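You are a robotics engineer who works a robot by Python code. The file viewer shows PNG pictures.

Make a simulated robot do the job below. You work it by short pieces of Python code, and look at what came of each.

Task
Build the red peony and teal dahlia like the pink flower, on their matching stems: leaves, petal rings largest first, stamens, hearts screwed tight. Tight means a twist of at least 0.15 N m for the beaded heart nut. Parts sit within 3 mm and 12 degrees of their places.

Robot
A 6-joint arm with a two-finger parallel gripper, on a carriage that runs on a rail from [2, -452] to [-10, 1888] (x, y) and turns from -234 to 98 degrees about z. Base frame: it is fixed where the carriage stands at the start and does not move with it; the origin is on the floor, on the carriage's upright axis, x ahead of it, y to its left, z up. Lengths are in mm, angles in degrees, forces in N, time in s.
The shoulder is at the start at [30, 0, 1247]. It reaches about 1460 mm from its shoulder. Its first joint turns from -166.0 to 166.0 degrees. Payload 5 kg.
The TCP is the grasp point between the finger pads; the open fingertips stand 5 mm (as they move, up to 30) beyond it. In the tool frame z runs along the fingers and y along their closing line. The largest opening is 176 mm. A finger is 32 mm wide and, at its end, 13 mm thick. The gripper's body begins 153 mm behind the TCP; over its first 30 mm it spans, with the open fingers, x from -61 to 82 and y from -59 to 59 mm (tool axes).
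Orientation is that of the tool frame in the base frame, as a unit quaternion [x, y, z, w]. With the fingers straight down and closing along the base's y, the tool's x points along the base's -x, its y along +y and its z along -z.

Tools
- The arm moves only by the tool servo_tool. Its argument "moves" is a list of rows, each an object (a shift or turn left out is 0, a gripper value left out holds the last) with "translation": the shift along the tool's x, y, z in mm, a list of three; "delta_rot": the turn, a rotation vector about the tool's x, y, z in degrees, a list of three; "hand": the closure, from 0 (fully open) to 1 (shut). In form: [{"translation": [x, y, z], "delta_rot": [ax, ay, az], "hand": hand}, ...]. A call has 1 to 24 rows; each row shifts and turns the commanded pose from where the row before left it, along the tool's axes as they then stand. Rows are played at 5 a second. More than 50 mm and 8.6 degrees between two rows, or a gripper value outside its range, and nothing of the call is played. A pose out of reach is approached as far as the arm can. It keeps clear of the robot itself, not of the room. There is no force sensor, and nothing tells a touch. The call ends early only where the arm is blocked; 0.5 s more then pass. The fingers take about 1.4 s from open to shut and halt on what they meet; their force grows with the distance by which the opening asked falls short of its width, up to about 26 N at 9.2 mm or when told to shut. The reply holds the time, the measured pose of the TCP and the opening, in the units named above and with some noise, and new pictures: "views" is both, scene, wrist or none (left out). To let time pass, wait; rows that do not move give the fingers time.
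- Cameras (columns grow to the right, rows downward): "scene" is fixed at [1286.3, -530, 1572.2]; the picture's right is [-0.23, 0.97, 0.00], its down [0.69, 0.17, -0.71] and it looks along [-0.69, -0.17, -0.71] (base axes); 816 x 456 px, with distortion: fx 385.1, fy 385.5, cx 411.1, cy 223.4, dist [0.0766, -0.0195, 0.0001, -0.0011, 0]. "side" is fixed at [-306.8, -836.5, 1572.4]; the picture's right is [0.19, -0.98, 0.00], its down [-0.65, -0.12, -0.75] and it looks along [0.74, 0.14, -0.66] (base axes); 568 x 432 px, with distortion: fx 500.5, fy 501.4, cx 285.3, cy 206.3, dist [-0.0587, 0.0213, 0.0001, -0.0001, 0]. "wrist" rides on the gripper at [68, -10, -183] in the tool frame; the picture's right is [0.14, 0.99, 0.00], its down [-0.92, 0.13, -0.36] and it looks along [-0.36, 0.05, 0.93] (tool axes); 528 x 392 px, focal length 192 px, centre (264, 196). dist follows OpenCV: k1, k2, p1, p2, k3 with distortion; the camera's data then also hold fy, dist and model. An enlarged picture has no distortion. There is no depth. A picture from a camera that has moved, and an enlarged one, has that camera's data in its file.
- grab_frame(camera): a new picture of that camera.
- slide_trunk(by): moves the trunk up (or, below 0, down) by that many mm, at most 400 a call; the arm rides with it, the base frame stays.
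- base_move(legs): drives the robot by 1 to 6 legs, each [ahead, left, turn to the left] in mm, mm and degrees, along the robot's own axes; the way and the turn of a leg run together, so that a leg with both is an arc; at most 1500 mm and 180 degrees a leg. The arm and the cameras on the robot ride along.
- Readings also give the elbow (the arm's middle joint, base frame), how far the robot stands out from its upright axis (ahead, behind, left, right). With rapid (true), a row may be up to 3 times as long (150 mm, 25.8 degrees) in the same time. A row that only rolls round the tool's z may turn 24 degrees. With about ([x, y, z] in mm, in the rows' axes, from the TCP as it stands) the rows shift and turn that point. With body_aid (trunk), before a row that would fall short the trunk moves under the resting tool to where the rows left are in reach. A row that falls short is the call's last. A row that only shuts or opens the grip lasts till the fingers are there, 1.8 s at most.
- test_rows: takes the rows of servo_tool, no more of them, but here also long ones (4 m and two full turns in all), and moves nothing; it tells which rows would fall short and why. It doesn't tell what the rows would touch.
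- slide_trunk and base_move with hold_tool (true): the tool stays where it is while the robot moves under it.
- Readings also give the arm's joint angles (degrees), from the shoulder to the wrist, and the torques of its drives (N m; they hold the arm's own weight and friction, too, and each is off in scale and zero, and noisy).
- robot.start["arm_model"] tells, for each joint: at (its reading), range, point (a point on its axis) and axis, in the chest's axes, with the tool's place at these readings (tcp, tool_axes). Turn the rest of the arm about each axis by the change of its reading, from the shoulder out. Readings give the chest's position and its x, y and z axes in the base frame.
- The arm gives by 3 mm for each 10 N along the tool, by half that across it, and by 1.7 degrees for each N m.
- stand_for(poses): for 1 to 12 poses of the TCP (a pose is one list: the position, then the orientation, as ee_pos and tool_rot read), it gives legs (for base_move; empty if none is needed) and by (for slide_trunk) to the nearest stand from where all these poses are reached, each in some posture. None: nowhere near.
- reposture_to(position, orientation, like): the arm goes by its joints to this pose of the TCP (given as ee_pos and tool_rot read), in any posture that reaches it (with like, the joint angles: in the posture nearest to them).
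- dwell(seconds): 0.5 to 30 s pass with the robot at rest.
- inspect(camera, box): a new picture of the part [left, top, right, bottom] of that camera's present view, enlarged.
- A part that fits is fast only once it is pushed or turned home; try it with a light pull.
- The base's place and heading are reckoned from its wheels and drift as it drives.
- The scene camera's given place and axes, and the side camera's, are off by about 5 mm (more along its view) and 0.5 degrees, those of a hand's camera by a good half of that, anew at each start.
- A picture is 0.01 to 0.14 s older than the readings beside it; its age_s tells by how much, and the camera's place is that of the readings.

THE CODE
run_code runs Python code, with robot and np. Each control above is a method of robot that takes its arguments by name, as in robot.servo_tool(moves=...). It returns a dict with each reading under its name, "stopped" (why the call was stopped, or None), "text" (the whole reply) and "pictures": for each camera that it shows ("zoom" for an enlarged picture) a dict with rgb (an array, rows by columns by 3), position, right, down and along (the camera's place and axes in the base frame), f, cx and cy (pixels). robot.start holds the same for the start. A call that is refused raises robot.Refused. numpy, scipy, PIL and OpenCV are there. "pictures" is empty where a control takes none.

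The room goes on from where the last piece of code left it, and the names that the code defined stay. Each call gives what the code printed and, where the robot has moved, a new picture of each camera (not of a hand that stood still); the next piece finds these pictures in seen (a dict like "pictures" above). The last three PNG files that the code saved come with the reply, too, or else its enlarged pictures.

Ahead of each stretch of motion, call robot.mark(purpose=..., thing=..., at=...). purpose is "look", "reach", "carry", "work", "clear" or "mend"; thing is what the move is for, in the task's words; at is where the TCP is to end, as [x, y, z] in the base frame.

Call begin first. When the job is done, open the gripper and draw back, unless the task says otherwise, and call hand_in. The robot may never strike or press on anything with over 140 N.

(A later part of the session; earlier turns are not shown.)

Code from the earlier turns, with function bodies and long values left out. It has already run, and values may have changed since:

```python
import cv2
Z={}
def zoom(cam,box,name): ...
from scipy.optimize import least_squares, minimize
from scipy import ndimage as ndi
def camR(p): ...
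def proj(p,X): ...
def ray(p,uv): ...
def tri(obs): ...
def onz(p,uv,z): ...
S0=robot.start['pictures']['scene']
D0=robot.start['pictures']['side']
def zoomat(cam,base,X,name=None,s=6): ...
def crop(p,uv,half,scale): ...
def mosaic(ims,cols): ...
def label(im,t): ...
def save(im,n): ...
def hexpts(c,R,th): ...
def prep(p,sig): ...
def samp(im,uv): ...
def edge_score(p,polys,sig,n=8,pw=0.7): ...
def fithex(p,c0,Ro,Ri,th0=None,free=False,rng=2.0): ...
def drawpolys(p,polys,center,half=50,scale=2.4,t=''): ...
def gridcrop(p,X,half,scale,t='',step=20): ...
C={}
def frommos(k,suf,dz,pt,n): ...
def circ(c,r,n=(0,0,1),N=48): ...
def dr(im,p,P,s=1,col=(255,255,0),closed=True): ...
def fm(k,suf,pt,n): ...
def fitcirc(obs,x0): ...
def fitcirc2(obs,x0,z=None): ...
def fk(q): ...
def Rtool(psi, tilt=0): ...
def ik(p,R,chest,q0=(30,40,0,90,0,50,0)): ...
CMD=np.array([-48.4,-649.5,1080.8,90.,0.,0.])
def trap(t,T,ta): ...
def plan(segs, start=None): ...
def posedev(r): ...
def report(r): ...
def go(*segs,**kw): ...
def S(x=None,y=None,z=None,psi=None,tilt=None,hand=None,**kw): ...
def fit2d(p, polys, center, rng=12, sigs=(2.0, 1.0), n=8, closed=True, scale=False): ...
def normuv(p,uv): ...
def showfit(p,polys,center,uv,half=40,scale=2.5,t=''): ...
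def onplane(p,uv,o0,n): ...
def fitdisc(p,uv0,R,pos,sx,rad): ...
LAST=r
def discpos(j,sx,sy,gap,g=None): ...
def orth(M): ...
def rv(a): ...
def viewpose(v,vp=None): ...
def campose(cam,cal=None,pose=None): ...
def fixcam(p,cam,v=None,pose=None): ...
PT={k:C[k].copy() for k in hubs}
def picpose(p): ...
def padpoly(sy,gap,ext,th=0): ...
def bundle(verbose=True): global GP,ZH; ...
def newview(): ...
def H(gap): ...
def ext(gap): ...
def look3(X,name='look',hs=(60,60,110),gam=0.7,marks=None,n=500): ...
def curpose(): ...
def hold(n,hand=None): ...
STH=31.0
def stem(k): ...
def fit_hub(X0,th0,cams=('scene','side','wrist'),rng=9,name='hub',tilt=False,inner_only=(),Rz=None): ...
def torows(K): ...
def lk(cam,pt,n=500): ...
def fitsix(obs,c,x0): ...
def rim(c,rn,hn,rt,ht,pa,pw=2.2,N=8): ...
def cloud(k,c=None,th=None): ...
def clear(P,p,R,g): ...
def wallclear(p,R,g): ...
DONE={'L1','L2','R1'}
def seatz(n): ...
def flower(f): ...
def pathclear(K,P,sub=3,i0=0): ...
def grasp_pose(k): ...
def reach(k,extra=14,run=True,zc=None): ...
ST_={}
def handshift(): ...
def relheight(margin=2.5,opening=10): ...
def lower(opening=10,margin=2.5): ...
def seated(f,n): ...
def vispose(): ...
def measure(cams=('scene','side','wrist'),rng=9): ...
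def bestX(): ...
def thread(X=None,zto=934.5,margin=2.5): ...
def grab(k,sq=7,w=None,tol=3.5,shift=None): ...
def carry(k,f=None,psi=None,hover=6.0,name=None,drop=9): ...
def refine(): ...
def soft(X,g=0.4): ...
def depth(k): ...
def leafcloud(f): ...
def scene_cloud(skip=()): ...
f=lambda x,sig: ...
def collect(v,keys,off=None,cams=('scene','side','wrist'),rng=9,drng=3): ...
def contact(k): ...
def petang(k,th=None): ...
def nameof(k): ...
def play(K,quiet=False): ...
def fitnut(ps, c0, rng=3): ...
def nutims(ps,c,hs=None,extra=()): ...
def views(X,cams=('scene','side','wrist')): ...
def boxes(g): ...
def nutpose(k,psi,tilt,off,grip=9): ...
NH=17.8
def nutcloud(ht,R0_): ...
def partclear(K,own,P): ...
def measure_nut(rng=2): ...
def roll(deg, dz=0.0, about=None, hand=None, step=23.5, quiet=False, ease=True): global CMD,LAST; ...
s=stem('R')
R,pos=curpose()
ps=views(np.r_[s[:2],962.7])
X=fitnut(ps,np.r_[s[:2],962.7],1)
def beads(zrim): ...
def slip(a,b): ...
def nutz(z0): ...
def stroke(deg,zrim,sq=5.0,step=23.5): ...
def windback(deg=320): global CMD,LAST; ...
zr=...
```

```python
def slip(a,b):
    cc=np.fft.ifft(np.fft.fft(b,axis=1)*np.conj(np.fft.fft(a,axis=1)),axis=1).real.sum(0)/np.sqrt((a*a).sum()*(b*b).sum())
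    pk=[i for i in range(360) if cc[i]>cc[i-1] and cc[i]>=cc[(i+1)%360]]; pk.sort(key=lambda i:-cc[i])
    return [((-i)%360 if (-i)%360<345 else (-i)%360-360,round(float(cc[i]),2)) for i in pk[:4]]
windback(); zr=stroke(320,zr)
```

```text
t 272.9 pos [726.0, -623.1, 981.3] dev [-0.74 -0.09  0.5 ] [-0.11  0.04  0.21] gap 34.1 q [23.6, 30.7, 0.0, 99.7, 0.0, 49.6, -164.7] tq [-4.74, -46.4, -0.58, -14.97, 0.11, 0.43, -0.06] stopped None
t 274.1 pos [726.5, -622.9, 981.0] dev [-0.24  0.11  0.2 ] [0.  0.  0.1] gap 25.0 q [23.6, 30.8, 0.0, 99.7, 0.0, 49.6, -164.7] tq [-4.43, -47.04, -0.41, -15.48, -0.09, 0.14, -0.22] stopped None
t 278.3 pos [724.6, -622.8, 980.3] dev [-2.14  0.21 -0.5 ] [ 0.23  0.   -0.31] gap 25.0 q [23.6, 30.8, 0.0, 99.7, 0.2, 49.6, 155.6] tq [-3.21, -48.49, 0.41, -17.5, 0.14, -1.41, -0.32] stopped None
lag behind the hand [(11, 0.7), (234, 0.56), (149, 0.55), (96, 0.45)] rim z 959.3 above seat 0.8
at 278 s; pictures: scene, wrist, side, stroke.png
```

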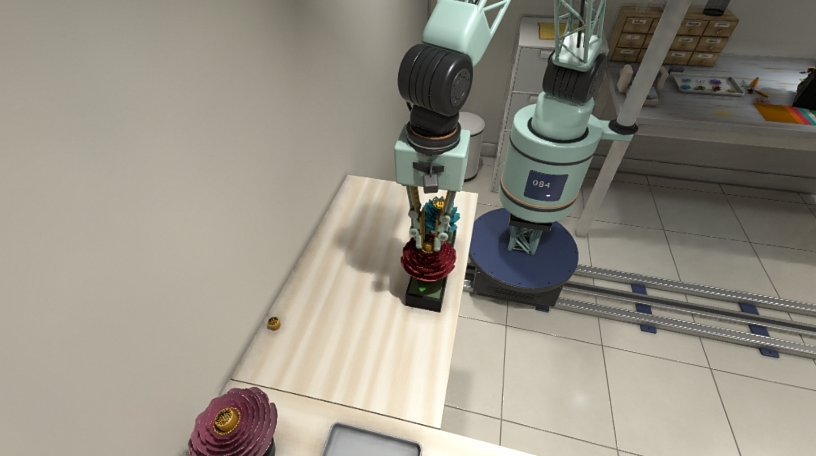

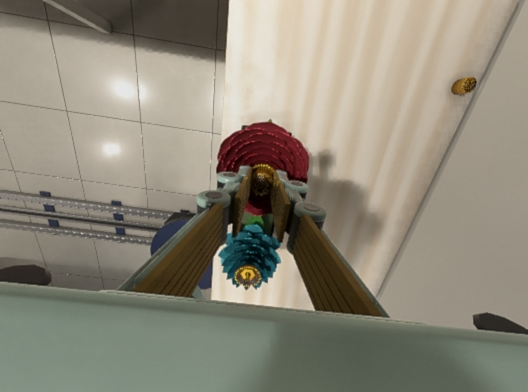

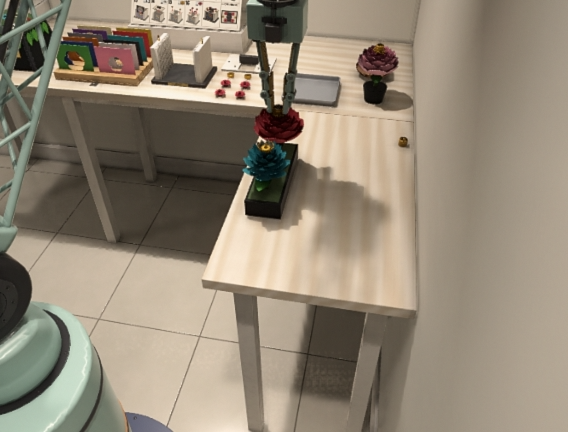

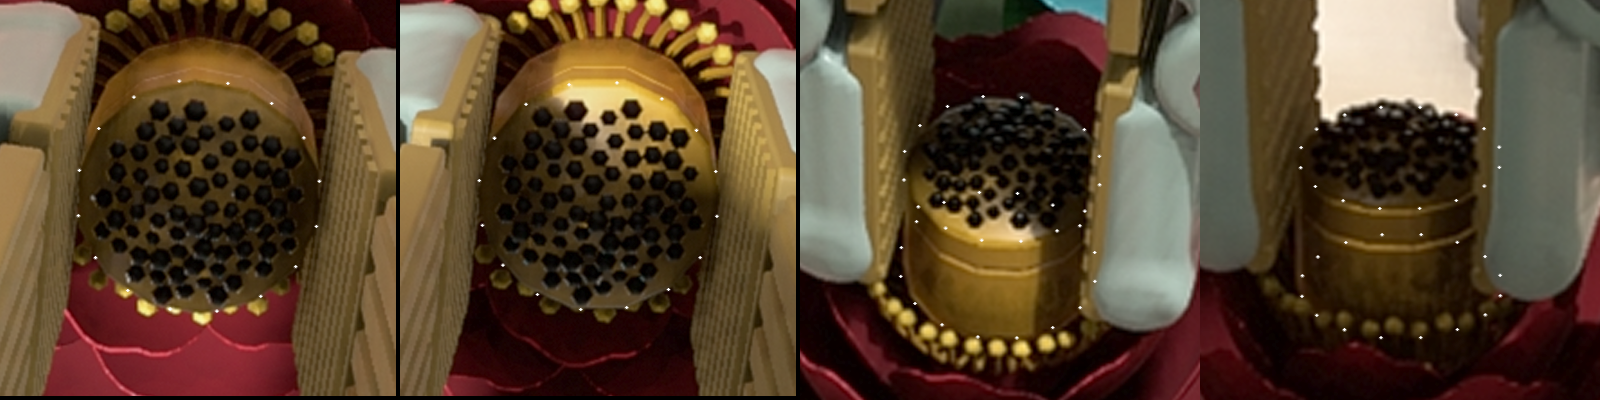

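```python
def planter_check():
    out=[]
    for cam,key,base in (('scene','stemR_scene',S0),('side','stemT_side',D0)):
        p0=Z[key]; box={'scene':[360,220,496,296],'side':[222,140,316,212]}[cam]; p=robot.inspect(camera=cam,box=box)['pictures']['zoom']
        (x,y) ={'scene':(285,425),'side':(150,370)}[cam]; g=lambda im:cv2.cvtColor(im,cv2.COLOR_RGB2GRAY).astype(np.float32)
        T=g(p0['rgb'])[y-22:y+22,x-25:x+25]; I=g(p['rgb'])[y-45:y+60,x-60:x+60]; m=cv2.matchTemplate(I,T,cv2.TM_CCOEFF_NORMED); j,i=np.unravel_index(m.argmax(),m.shape)
        out.append((cam,int(i-35),int(j-23),round(float(m.max()),2)))
    print('planter corner shift (px at 6x)',out)
planter_check()
windback(); hold(3,H(19.6)); b0,i0=beads(zr); ims=[i0]; used=0
for i in range(4):
    r=roll(80,step=20,ease=False); used+=80; b1,i1=beads(zr); ims.append(i1); sl=slip(b0,b1); print(used,sl)
    near=[c for a,c in sl if -14<=a<=14 and c>sl[0][1]-0.08]
    b0=b1
    if not near: break
save(mosaic(ims,5),'stroke'); planter_check()
```

```text
planter corner shift (px at 6x) [('scene', 11, 4, 0.82), ('side', 0, -1, 0.99)]
t 283.3 pos [726.5, -623.8, 981.1] dev [-0.24 -0.79  0.3 ] [-0.08 -0.22  0.21] gap 34.4 q [23.6, 30.7, 0.0, 99.8, -0.1, 49.3, -164.7] tq [-3.85, -46.73, -0.98, -13.62, 0.06, 0.09, -0.08] stopped None
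t 284.5 pos [727.3, -623.0, 981.9] dev [0.56 0.01 1.1 ] [-0.08 -0.22  0.21] gap 24.9 q [23.6, 30.7, 0.0, 99.8, 0.0, 49.3, -164.8] tq [-2.89, -45.41, 0.13, -15.08, -0.48, 0.28, -0.28] stopped None
t 286.0 pos [727.1, -624.9, 981.7] dev [ 0.36 -1.89  0.9 ] [-0.28 -0.43  0.34] gap 24.5 q [23.6, 30.5, 0.0, 99.9, 0.0, 49.0, -84.8] tq [-3.31, -45.81, -0.38, -10.74, -0.33, 1.44, 0.01] stopped None
80 [(60, 0.69), (283, 0.63), (8, 0.56), (335, 0.55)]
planter corner shift (px at 6x) [('scene', 1, 0, 0.87), ('side', 0, -1, 0.99)]
at 286 s; pictures: scene, wrist, side, stroke.png
```

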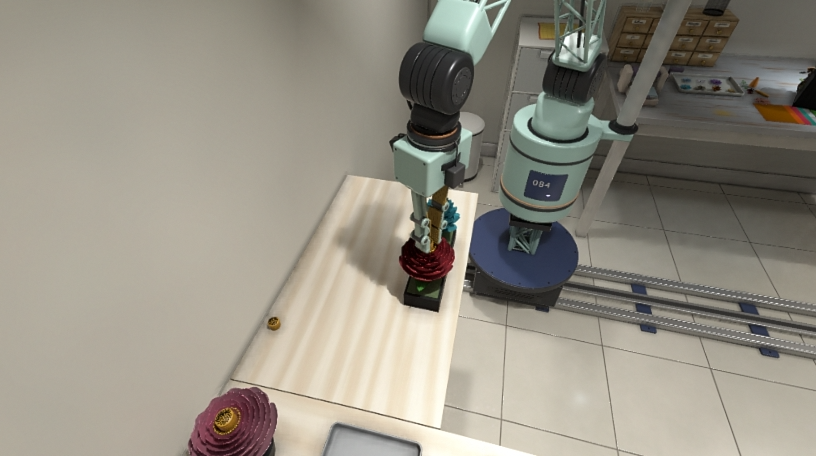

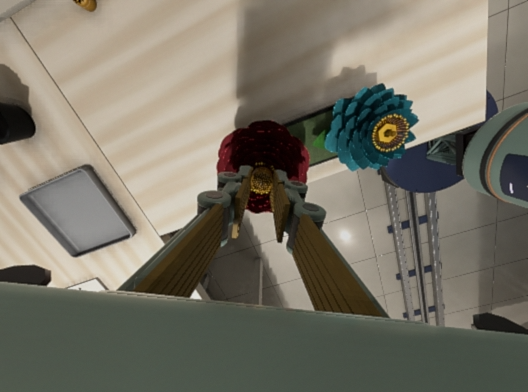

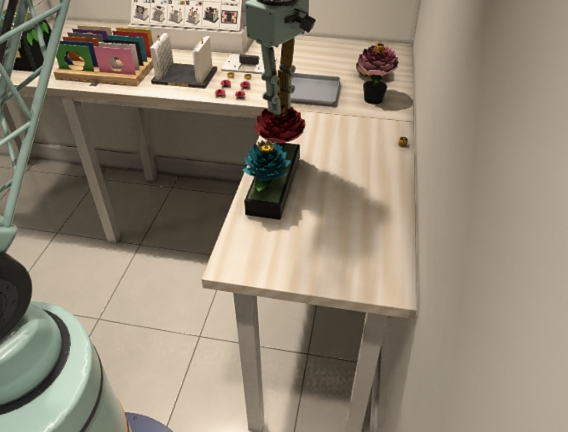

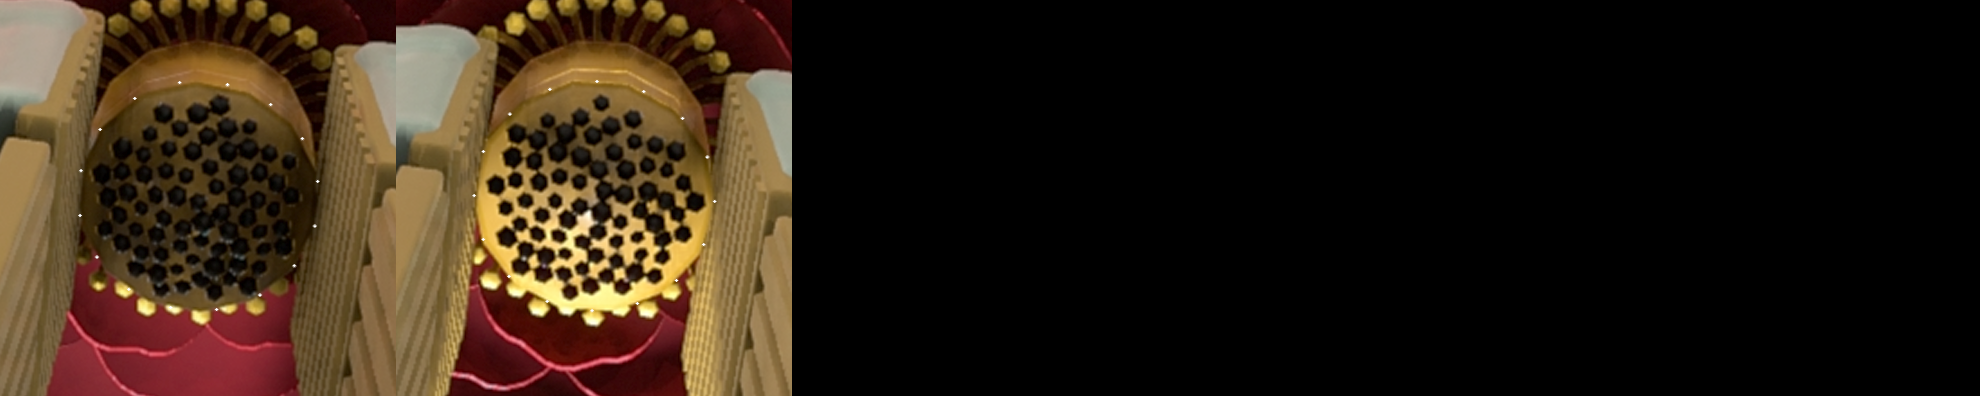

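```python
def tq7(n=6):
    v=[robot.dwell(seconds=0.5)['joint torques'] for i in range(n)]; v=np.array(v); print('mean torques',v.mean(0),'j7',v[:,6]); return v[:,6].mean()
ims=[]
for cam,key in (('scene','stemR_scene'),('side','stemT_side')):
    box={'scene':[360,220,496,296],'side':[222,140,316,212]}[cam]; p=robot.inspect(camera=cam,box=box)['pictures']['zoom']
    ims+=[Z[key]['rgb'],p['rgb']]
save(mosaic(ims,2),'planter')
tq7()
```

```text
mean torques [ -2.47 -46.76  -0.22 -12.26  -0.17   1.59  -0.1 ] j7 [-0.05 -0.03 -0.04 -0.08 -0.24 -0.17]
at 289 s; pictures: scene, wrist, side, planter.png
```

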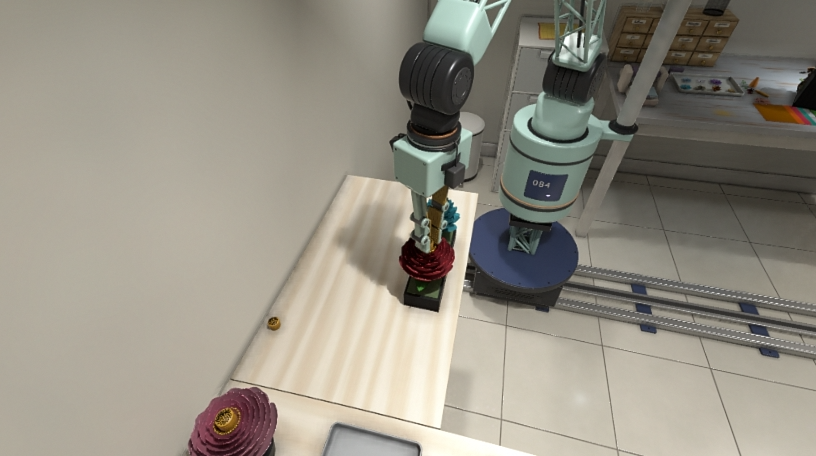

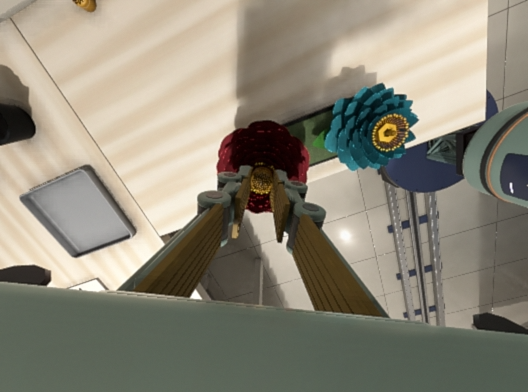

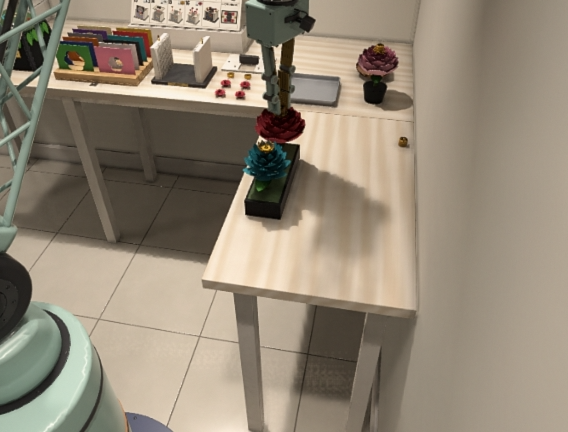

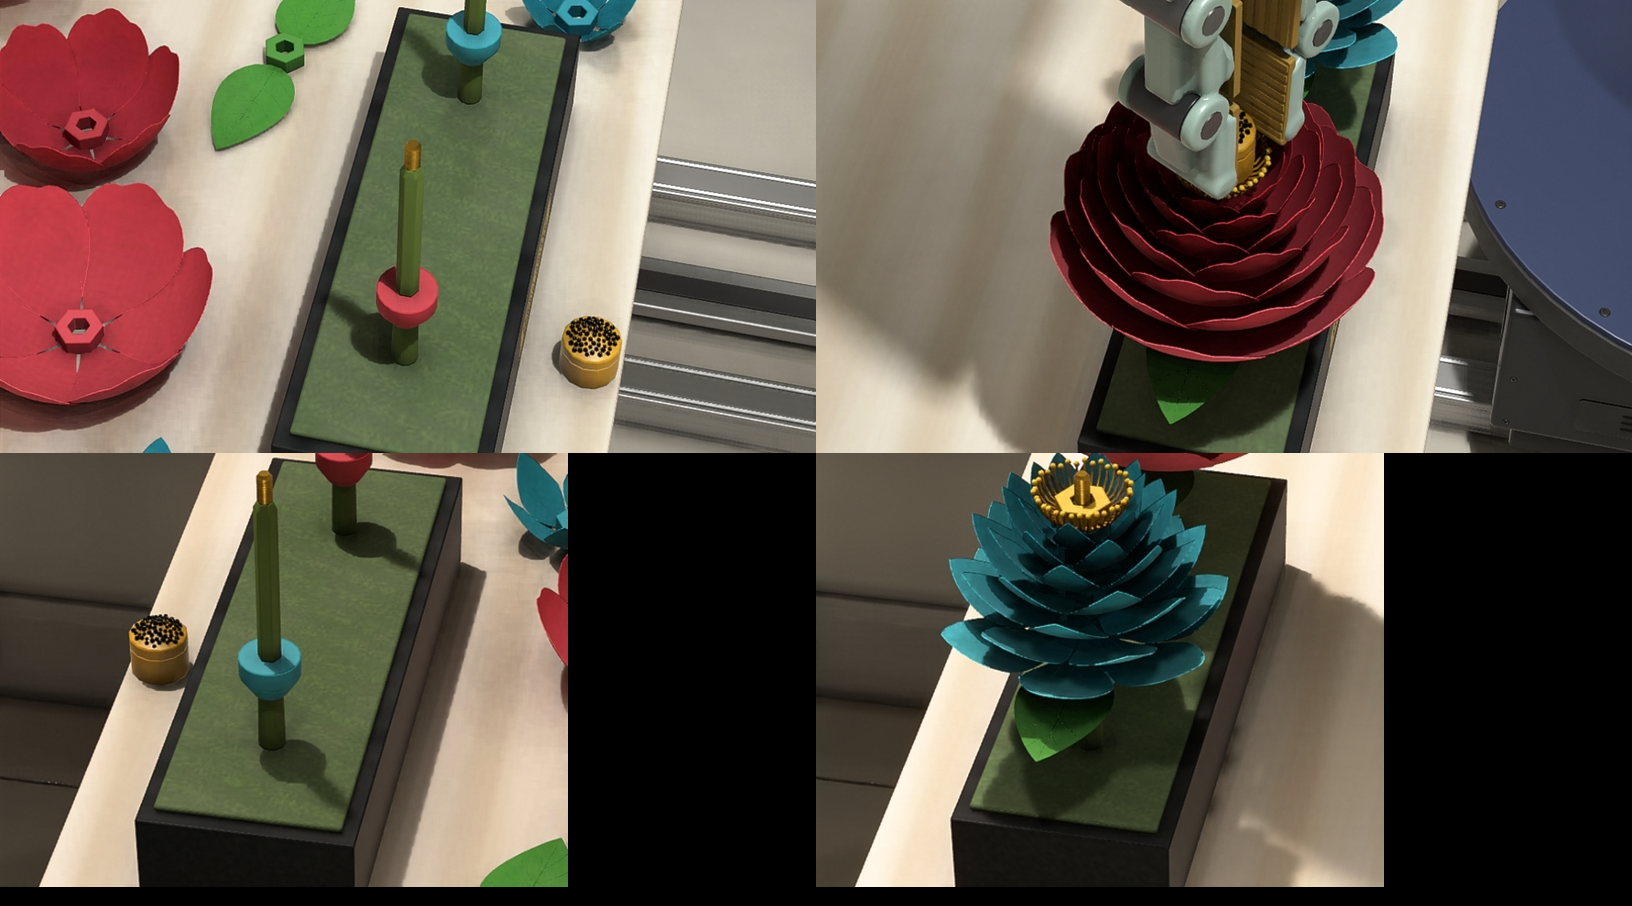

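```python
vispose(); R,pos=curpose(); c=np.r_[stem('R')[:2]+[0,-2.5],959.0]; ps=views(c); X=fitnut(ps,c,2); print('nut',X,'tool',pos,'cmd',CMD[:4],'in tool',R.T@(X-pos)); 
ims=nutims(ps,X)
c=np.r_[stem('T')[:2],940.7]; Xh,out=fit_hub(c,STH,cams=('scene','side')); save(mosaic(ims,3),'nut')
```

```text
visual pose - reading [-0.2   1.04 -0.21 -0.03 -0.03  0.02] inliers 6 of 6
nut [ 725.12 -627.58  959.86] tool [ 726.9  -623.86  981.49] cmd [ 726.74 -623.01  980.8   151.  ] in tool [ 4.1  -0.01 21.63]
   scene xy at z0 [ 585.01 -621.53] ang 49.8 scale 0.846 [] score 0.75
   side xy at z0 [ 580.61 -624.47] ang 28.5 scale 1.009 [] score 2.68
   wrist xy at z0 [ 580.41 -624.87] ang 30.0 scale 1.005 [] score 2.56
  hub [ 583.18 -622.8   938.8 ] res [1.02 1.02] in tool [ 67.93 127.04  41.52]
at 289 s; pictures: hub.png, nut.png
```

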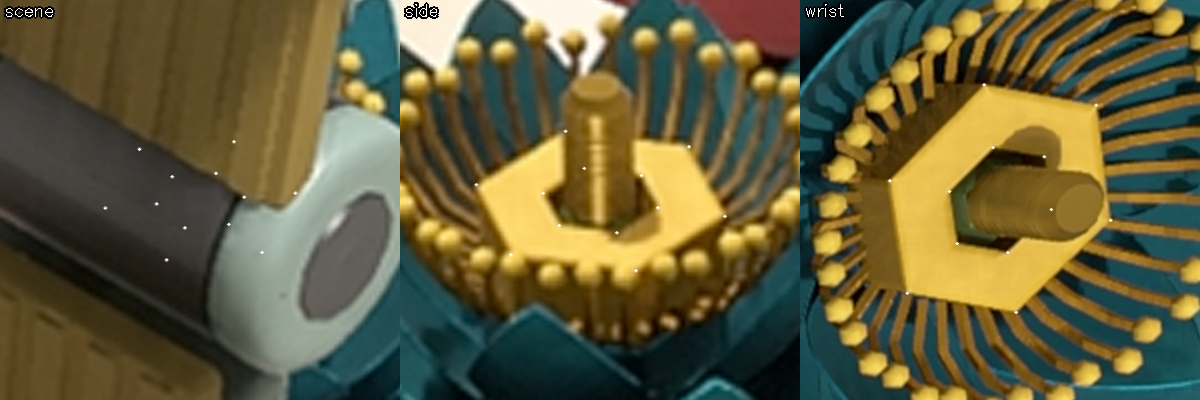

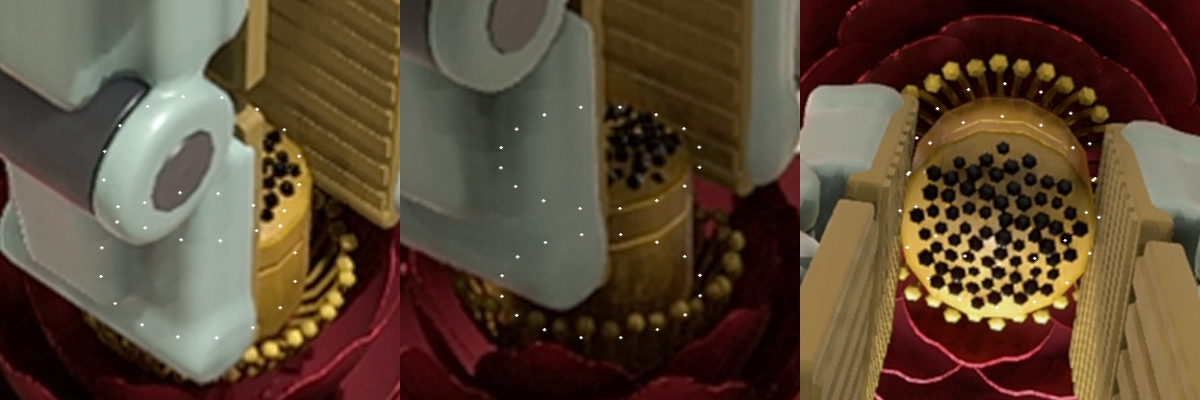

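```python
look3(np.array([726,-625,959.]),hs=(70,90,130))
print(LAST.keys())
```

```text
dict_keys(['stopped', 'text', 't', 'ee_pos', 'tool_rot', 'finger_gap', 'joint angles', 'joint torques', 'elbow', "joints allow a turn about the tool's z of", 'trunk travel left (down, up)', 'robot x, y, heading', 'stands out', 'chest position', 'chest axes', 'pictures'])
at 289 s; pictures: look.png
```

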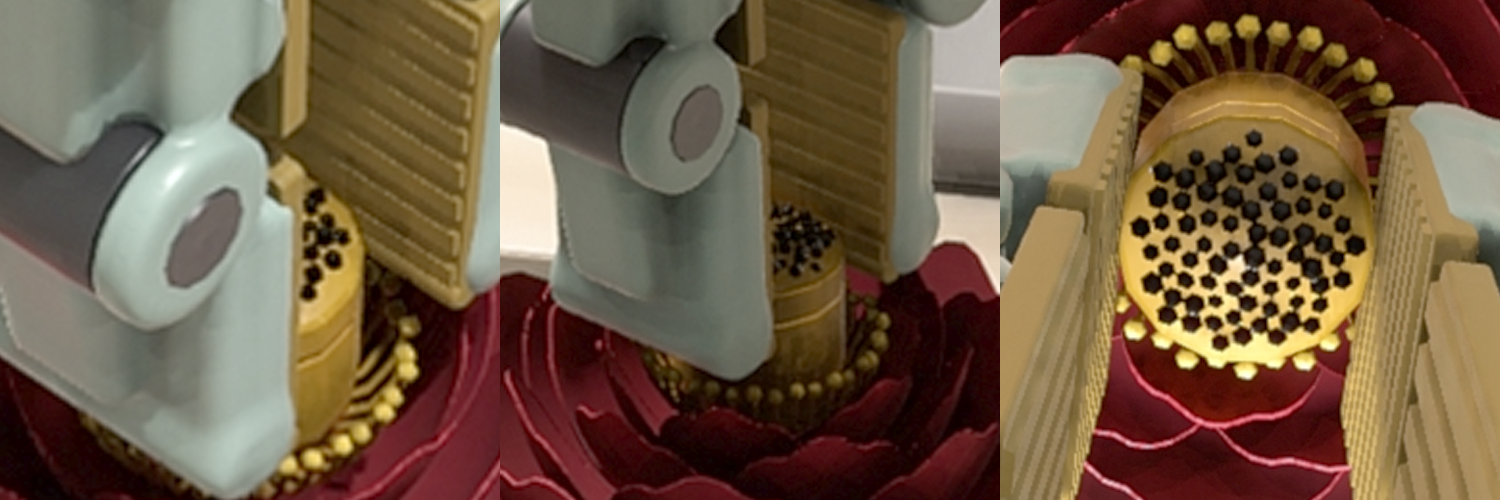

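```python
print(LAST['ee_pos'],LAST['joint angles'],LAST['joint torques'],LAST['finger_gap'])
R_,pos_=curpose()
X0=np.array([726.0,-625.5,959.3]); ps=views(X0)
for p,cam in zip(ps,('scene','side','wrist')):
    uv,sc,x=fit2d(p,[circ(X0,12.35,N=16)],X0,rng=20,n=3); print(cam,onz(p,uv,959.3),sc)
X=fitnut(ps,X0,3); print(X, R_.T@(X-pos_)); save(mosaic(nutims(ps,X),3),'nut')
p=robot.grab_frame(camera='scene')['pictures']['scene']; save(p['rgb'],'sc')
```

```text
[727.1, -624.9, 981.7] [23.6, 30.5, 0.0, 99.9, 0.0, 49.0, -84.8] [-3.31, -45.81, -0.38, -10.74, -0.33, 1.44, 0.01] 24.5
scene [ 725.6 -628.   959.3] 1.2175228595733643
side [ 728.81 -615.76  959.3 ] 0.6129012107849121
wrist [ 726.   -626.07  959.3 ] 1.3745615482330322
[ 724.97 -627.58  959.97] [ 4.18  0.12 21.52]
at 289 s; pictures: nut.png, sc.png
```

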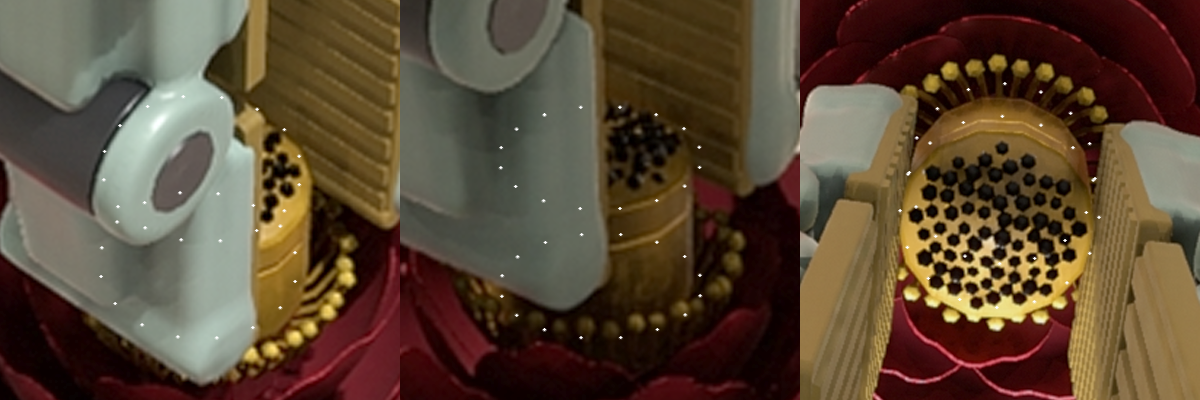

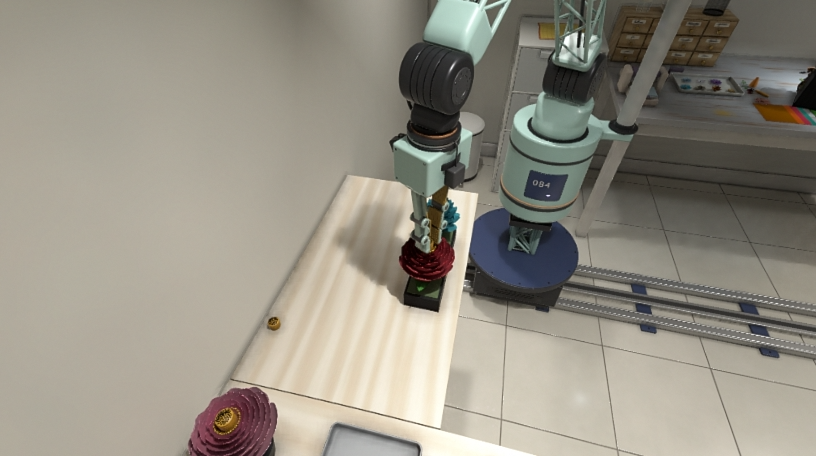

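```python
PT['tipR']=np.array([726.0,-626.0,952.27])
robot.mark(purpose='work',thing='red peony heart nut, final tightening',at=[726,-626,981])
r=go(S(726.0,-625.6,980.8,hand=H(13),T=0.8)); print(r['joint torques'])
b0,i0=beads(959.3)
ps0=views(np.array([580.5,-624.6,940.]),('scene','side'))
r=roll(14,step=7.1,ease=False); print(r['joint torques'])
b1,i1=beads(959.3); print('lag',slip(b0,b1))
ps1=views(np.array([580.5,-624.6,940.]),('scene','side'))
save(mosaic([i0,i1],2),'beads')
save(mosaic([ps0[1]['rgb'],ps1[1]['rgb']],2),'side')
```

```text
t 289.9 pos [727.9, -625.1, 982.4] dev [1.9 0.5 1.6] [ 0.12 -0.2  -0.17] gap 24.5 q [23.8, 30.7, 0.0, 99.7, 0.4, 49.4, -84.9] tq [-2.62, -47.13, -1.7, -12.92, -0.98, 1.3, -0.46] stopped None
[-2.62, -47.13, -1.7, -12.92, -0.98, 1.3, -0.46]
t 290.7 pos [726.3, -627.2, 982.3] dev [ 0.3 -1.6  1.5] [-0.21 -0.09  0.54] gap 24.5 q [23.8, 30.7, 0.0, 99.6, -0.2, 49.6, -71.2] tq [-4.93, -45.68, -0.62, -11.31, 0.78, 1.83, 0.37] stopped None
[-4.93, -45.68, -0.62, -11.31, 0.78, 1.83, 0.37]
lag [(1, 0.98), (223, 0.6), (138, 0.58), (276, 0.55)]
at 291 s; pictures: scene, wrist, side, beads.png, side.png
```

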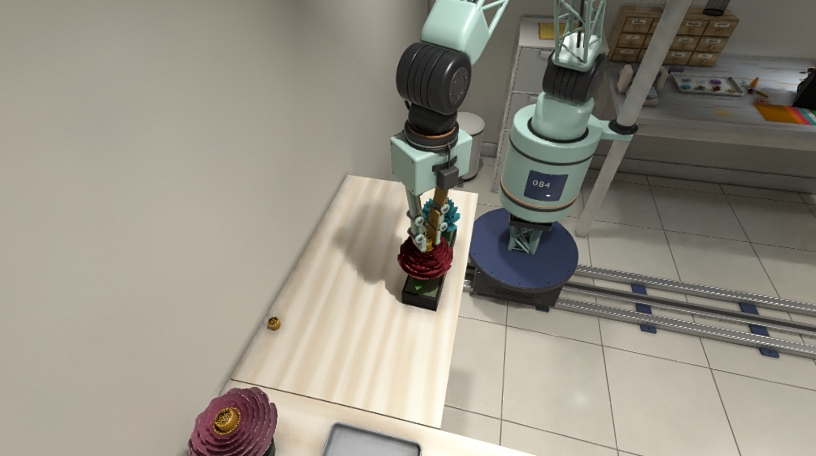

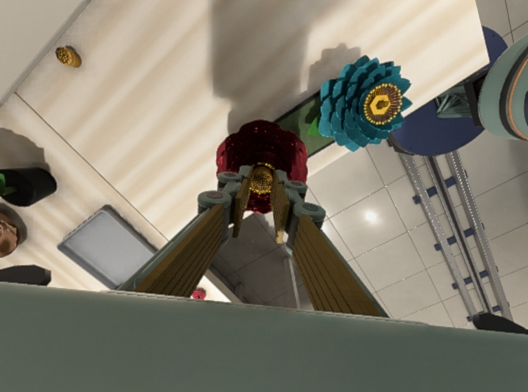

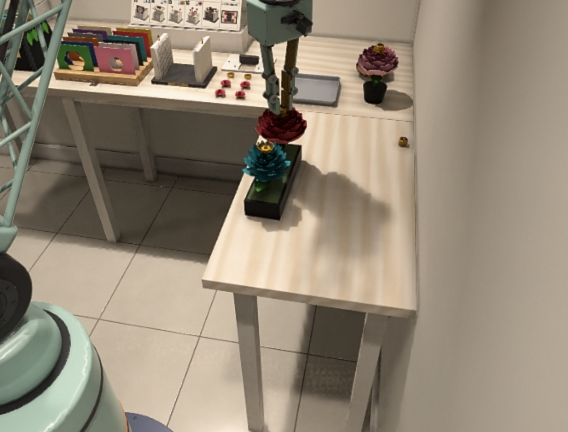

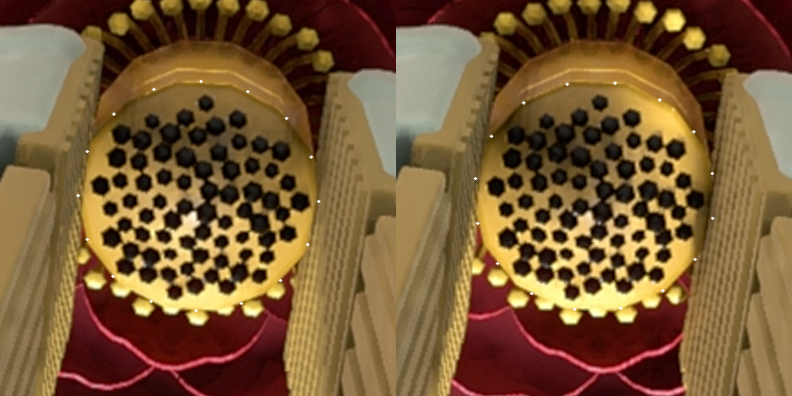

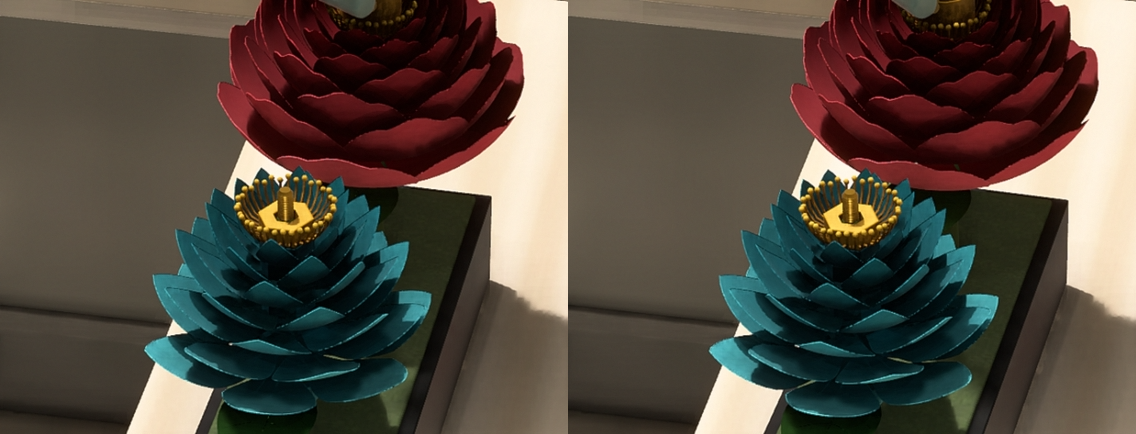

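```python
tq7(3)
X,o=fit_hub(np.array([580.5,-622.5,940.7]),28.0,rng=12)
```

```text
mean torques [ -5.13 -45.41   0.03 -10.85   0.7    1.46  -0.21] j7 [-0.38 -0.26  0.01]
   scene xy at z0 [ 587.62 -615.65] ang 28.2 scale 0.972 [] score 0.82
   side xy at z0 [ 579.35 -623.75] ang 26.7 scale 1.009 [] score 2.68
   wrist xy at z0 [ 578.82 -624.21] ang 28.2 scale 1.008 [] score 2.64
  hub [ 580.43 -621.05  937.5 ] res [5.28 2.91 3.88] in tool [ 93.86 111.94  44.54]
at 292 s; pictures: scene, wrist, side, hub.png
```

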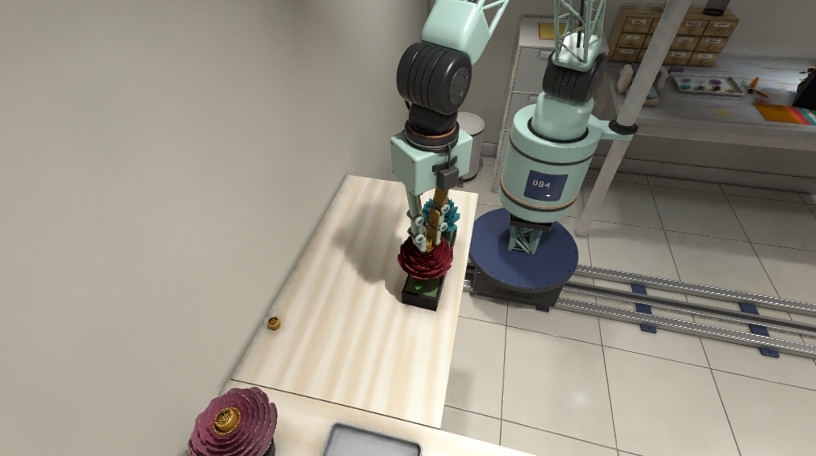

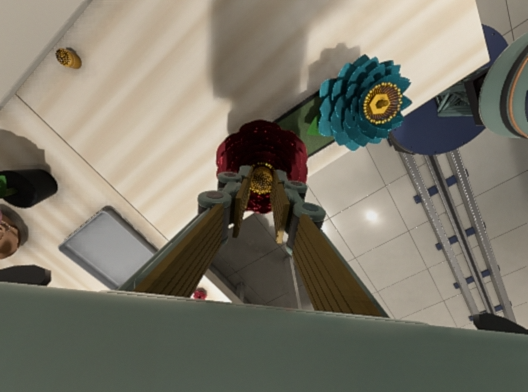

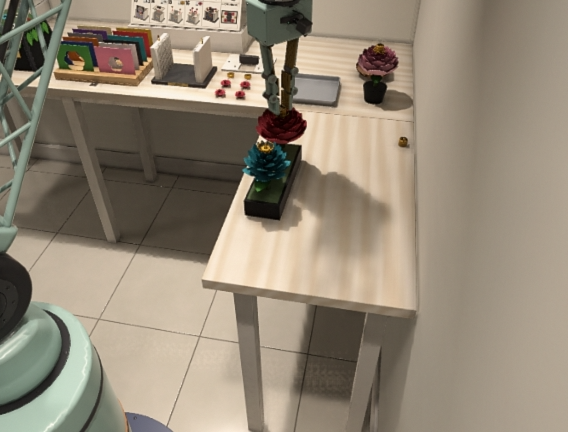

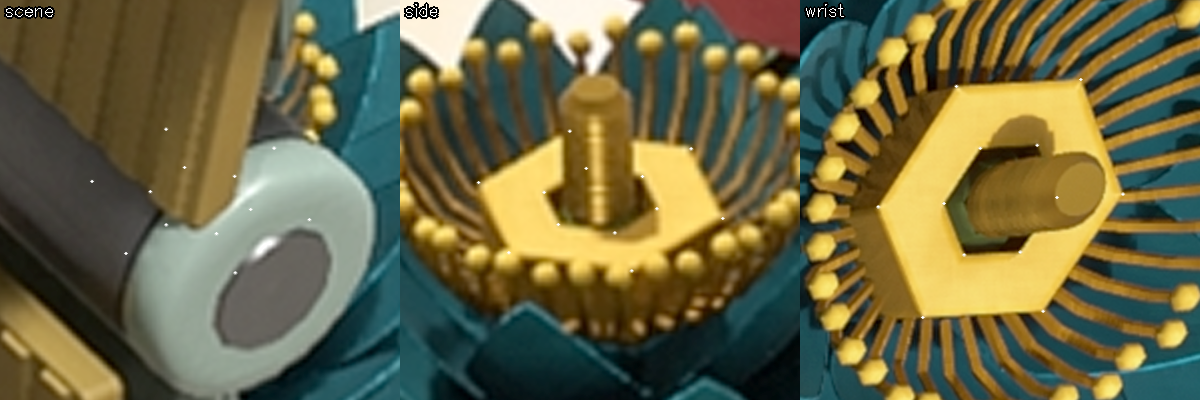

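```python
print(C['H2'],DONE)
ps=views(C['H2'],('scene','side')); X=fitnut(ps,C['H2'],2); print(X); save(mosaic(nutims(ps,X),2),'nut')
```

```text
[ 895.4 -940.   797.2] {'T7', 'S2', 'R1', 'T1', 'T3', 'T5', 'R3', 'R4', 'R6', 'S1', 'L2', 'R7', 'T6', 'R5', 'L1', 'T4', 'T2', 'R2', 'H1'}
[ 895.44 -940.05  797.29]
at 292 s; pictures: nut.png
```

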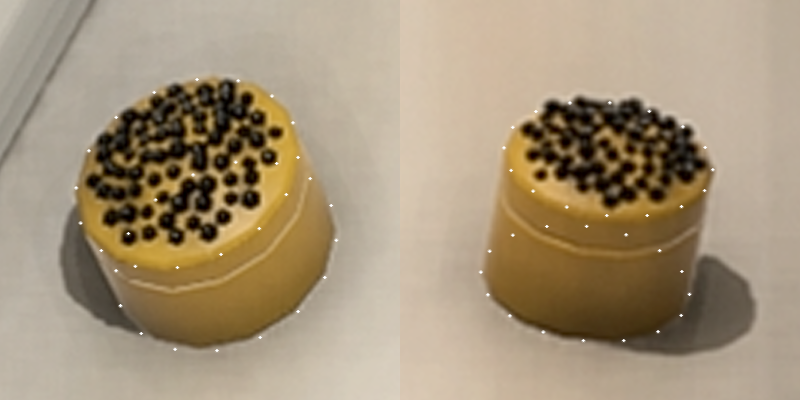

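```python
PT['tipR']=np.array([725.0,-629.5,952.27]); PT['tipT']=np.array([579.2,-623.9,952.27])
pg,Rg=nutpose('H2',0,12,1.5,9.0); print(pg,wallclear(pg,Rg,38))
P=scene_cloud(skip=('H2',))
segs=[S(hand=H(38),T=0.5),S(z=1015,ov=0.1),S(psi=0,tilt=12,ov=0.3),S(pg[0],pg[1]+25,None,T=3.0,ov=3.6),S(z=pg[2]+45,T=2.0,ov=1.9),S(y=pg[1],T=0.9,ov=0.5),S(z=pg[2],v=80,ov=0.45)]
K=plan(segs); print(np.round(K,1)); print(pathclear(K,P,i0=4))
print([round(wallclear(q[:3],Rtool(q[3],q[4]),38)) for q in K])
print(robot.test_rows(moves=torows(K[[0,4,12,20,len(K)-1]]))['text'])
```

```text
[ 895.4  -932.5   816.42] 14.641663588278107
[[ 726.  -625.6  980.8  137.     0.     0.9]
 [ 726.  -625.6  980.8  137.     0.     0.9]
 [ 726.  -625.6  980.8  137.     0.     0.8]
 [ 726.  -625.6  984.4  137.     0.     0.8]
 [ 726.  -625.6 1004.8  136.5    0.     0.8]
 [ 726.  -625.6 1015.   132.7    0.4    0.8]
 [ 728.2 -629.3 1015.   125.7    1.     0.8]
 [ 736.5 -643.  1015.   118.2    1.7    0.8]
 [ 748.9 -663.8 1015.   110.6    2.3    0.8]
 [ 761.5 -684.7 1015.   103.1    3.     0.8]
 [ 774.1 -705.7 1015.    95.6    3.6    0.8]
 [ 786.7 -726.7 1015.    88.1    4.3    0.8]
 [ 799.3 -747.6 1015.    80.6    4.9    0.8]
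 [ 811.9 -768.6 1015.    73.1    5.6    0.8]
 [ 824.5 -789.6 1015.    65.6    6.3    0.8]
 [ 837.1 -810.5 1009.9   58.1    6.9    0.8]
 [ 849.7 -831.5  995.9   50.6    7.6    0.8]
 [ 862.3 -852.4  977.4   43.     8.2    0.8]
 [ 874.9 -873.4  958.8   35.5    8.9    0.8]
 [ 887.  -893.5  940.2   28.     9.5    0.8]
 [ 894.1 -905.3  921.7   20.5   10.2    0.8]
 [ 895.4 -907.5  903.1   13.    10.9    0.8]
 [ 895.4 -907.7  884.6    5.6   11.5    0.8]
 [ 895.4 -911.5  868.8    1.1   11.9    0.8]
 [ 895.4 -919.8  861.8    0.    12.     0.8]
 [ 895.4 -928.2  857.8    0.    12.     0.8]
 [ 895.4 -932.2  846.8    0.    12.     0.8]
 [ 895.4 -932.5  831.4    0.    12.     0.8]
 [ 895.4 -932.5  820.2    0.    12.     0.8]
 [ 895.4 -932.5  816.4    0.    12.     0.8]]
(29.9, 4.0, 29, np.float64(14.6))
[264, 264, 264, 264, 264, 263, 257, 242, 222, 201, 182, 164, 147, 131, 114, 92, 72, 54, 37, 23, 18, 24, 32, 34, 27, 19, 15, 15, 15, 15]
every row is in reach
at 292 s; pictures: scene, wrist, side
```

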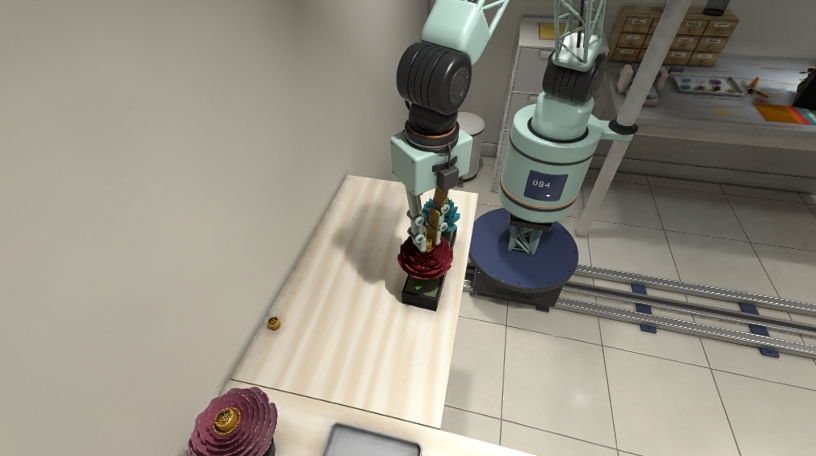

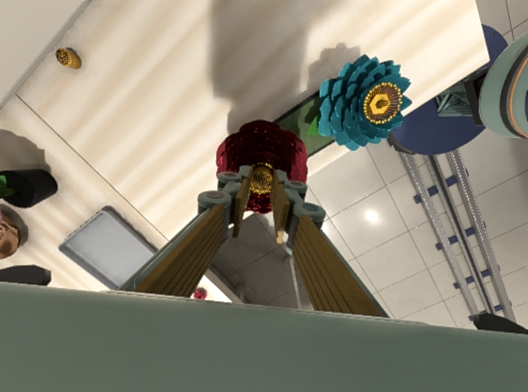

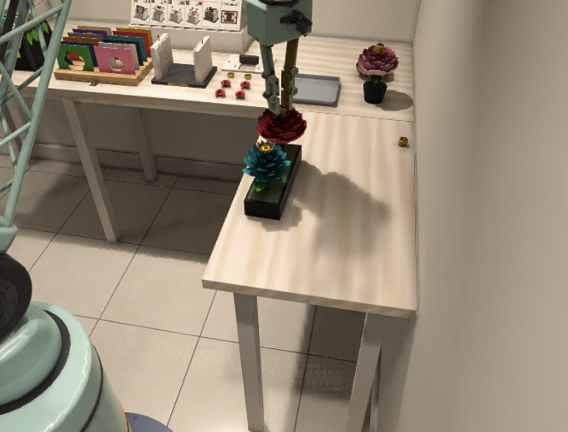

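```python
Kc=plan([S(hand=H(38),T=0.6),S(z=1005,ov=0.05,T=0.4)])
segs=[S(psi=0,tilt=12),S(pg[0],pg[1],None,T=4.3,ov=3.85,ta=0.6),S(z=pg[2]+30,T=2.6,ov=2.4,ta=0.5)]
K=plan(segs,start=Kc[-1]); print(len(K)-1,pathclear(K,P),[round(wallclear(q[:3],Rtool(q[3],q[4]),38)) for q in K])
assert len(K)<=25 and pathclear(K,P)[0]>15 and pathclear(K,P)[3]>13
robot.mark(purpose='clear',thing='red peony heart nut',at=[726,-626,1005])
play(Kc)
robot.mark(purpose='reach',thing='teal dahlia heart nut',at=[float(v) for v in pg])
play(K)
look3(C['H2'],hs=(110,130,150))
```

```text
23 (25.3, 3.7, 23, np.float64(14.6)) [264, 263, 255, 242, 225, 209, 194, 180, 167, 155, 144, 127, 111, 97, 85, 74, 64, 56, 48, 38, 26, 17, 15, 15]
t 294.3 pos [725.8, -626.9, 1006.0] dev [-0.2 -1.3  1. ] [-0.11 -0.05  0.13] gap 38.4 q [23.8, 29.5, 0.0, 98.3, 0.0, 52.1, -70.9] tq [-5.05, -46.66, -0.25, -14.73, 0.19, 0.11, -0.2] stopped None
t 299.4 pos [896.4, -931.1, 847.8] dev [1.   1.4  1.38] [-0.02 -0.34 -0.13] gap 38.4 q [32.1, 59.0, 0.0, 58.0, -12.0, 56.9, 64.1] tq [-3.67, -69.24, -0.55, -17.36, -0.16, -0.28, -0.28] stopped None
at 299 s; pictures: scene, wrist, side, look.png
```

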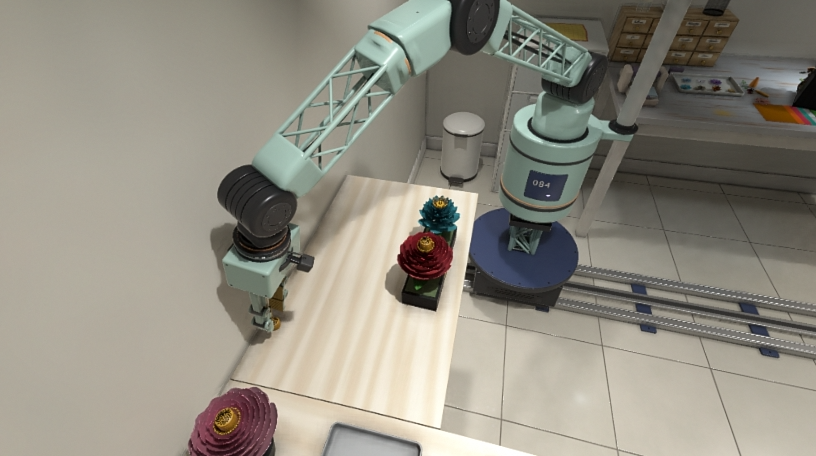

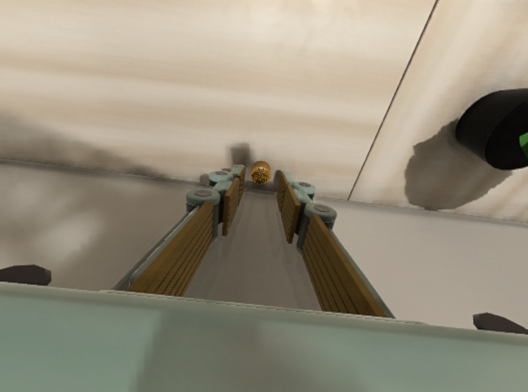

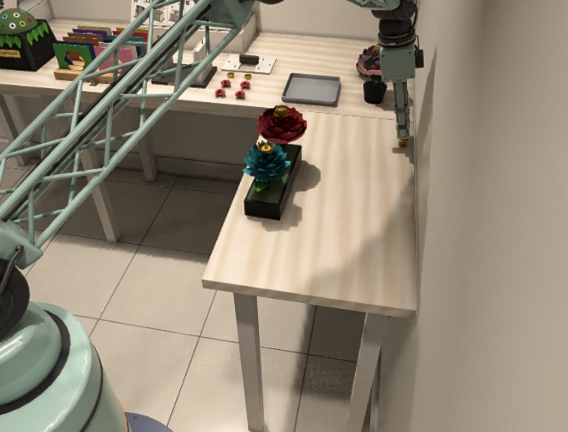

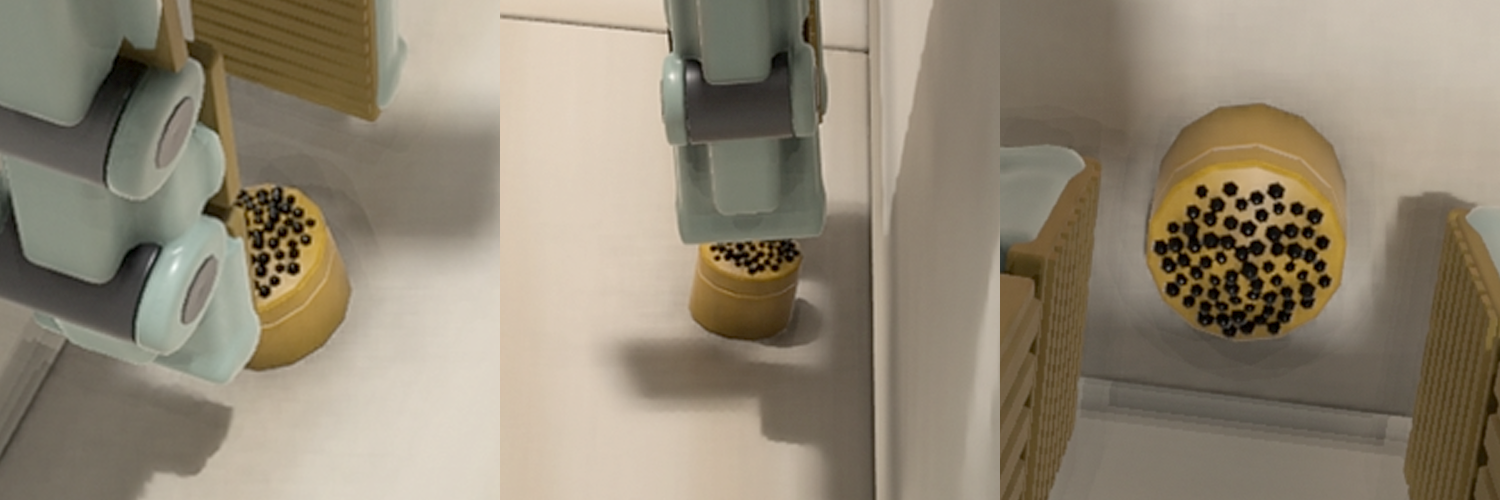

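```python
def hub2(X0,th0):
    ps=views(X0,('scene','side'))
    def pol(x): return [hexpts(x[:3],10.4,x[3])]
    best=max((sum(edge_score(p,pol(np.r_[X0+[a,b,0],th0]),1.6) for p in ps),a,b) for a in np.arange(-3,3.1,.5) for b in np.arange(-3,3.1,.5))
    x=np.r_[X0+[best[1],best[2],0],th0]
    for sig in (1.4,0.9): x=minimize(lambda x:-sum(edge_score(p,pol(x),sig) for p in ps),x,method='Nelder-Mead',options=dict(initial_simplex=np.vstack([x,x+np.diag([.3,.3,.3,2])]),xatol=.01,fatol=1e-5)).x
    ims=[showfit(p,pol(x)+[circ(np.r_[x[:2],952.27],2.0,N=8)],x[:3],proj(p,x[:3]+[0,0,4]),half=50,scale=4) for p in ps]
    return x,ims,ps
x,ims,psT=hub2(np.array([579.2,-623.9,940.7]),27.5); print('teal hub',x)
ps=views(np.array([725,-629.5,959.3]),('scene','side')); XR=fitnut(ps,[725,-629.5,959.3],3); print('red nut',XR,np.linalg.norm(XR[:2]-x[:2]),np.degrees(np.arctan2(XR[1]-x[1],XR[0]-x[0])))
save(mosaic(ims+nutims(ps,XR),4),'stems')
R_,pos_=curpose(); pw=views(C['H2'],('wrist',))[0]; uv,sc,_=fit2d(pw,[circ(C['H2'],12.35,N=16)],C['H2'],rng=25,n=3); print('H2 by wrist',onz(pw,uv,797.2),sc)
```

```text
teal hub [ 578.77 -624.79  940.87   26.76]
red nut [ 724.32 -630.21  959.31] 145.6510632809108 -2.132031121389091
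H2 by wrist [ 895.54 -939.87  797.2 ] 0.9529732465744019
at 299 s; pictures: stems.png
```

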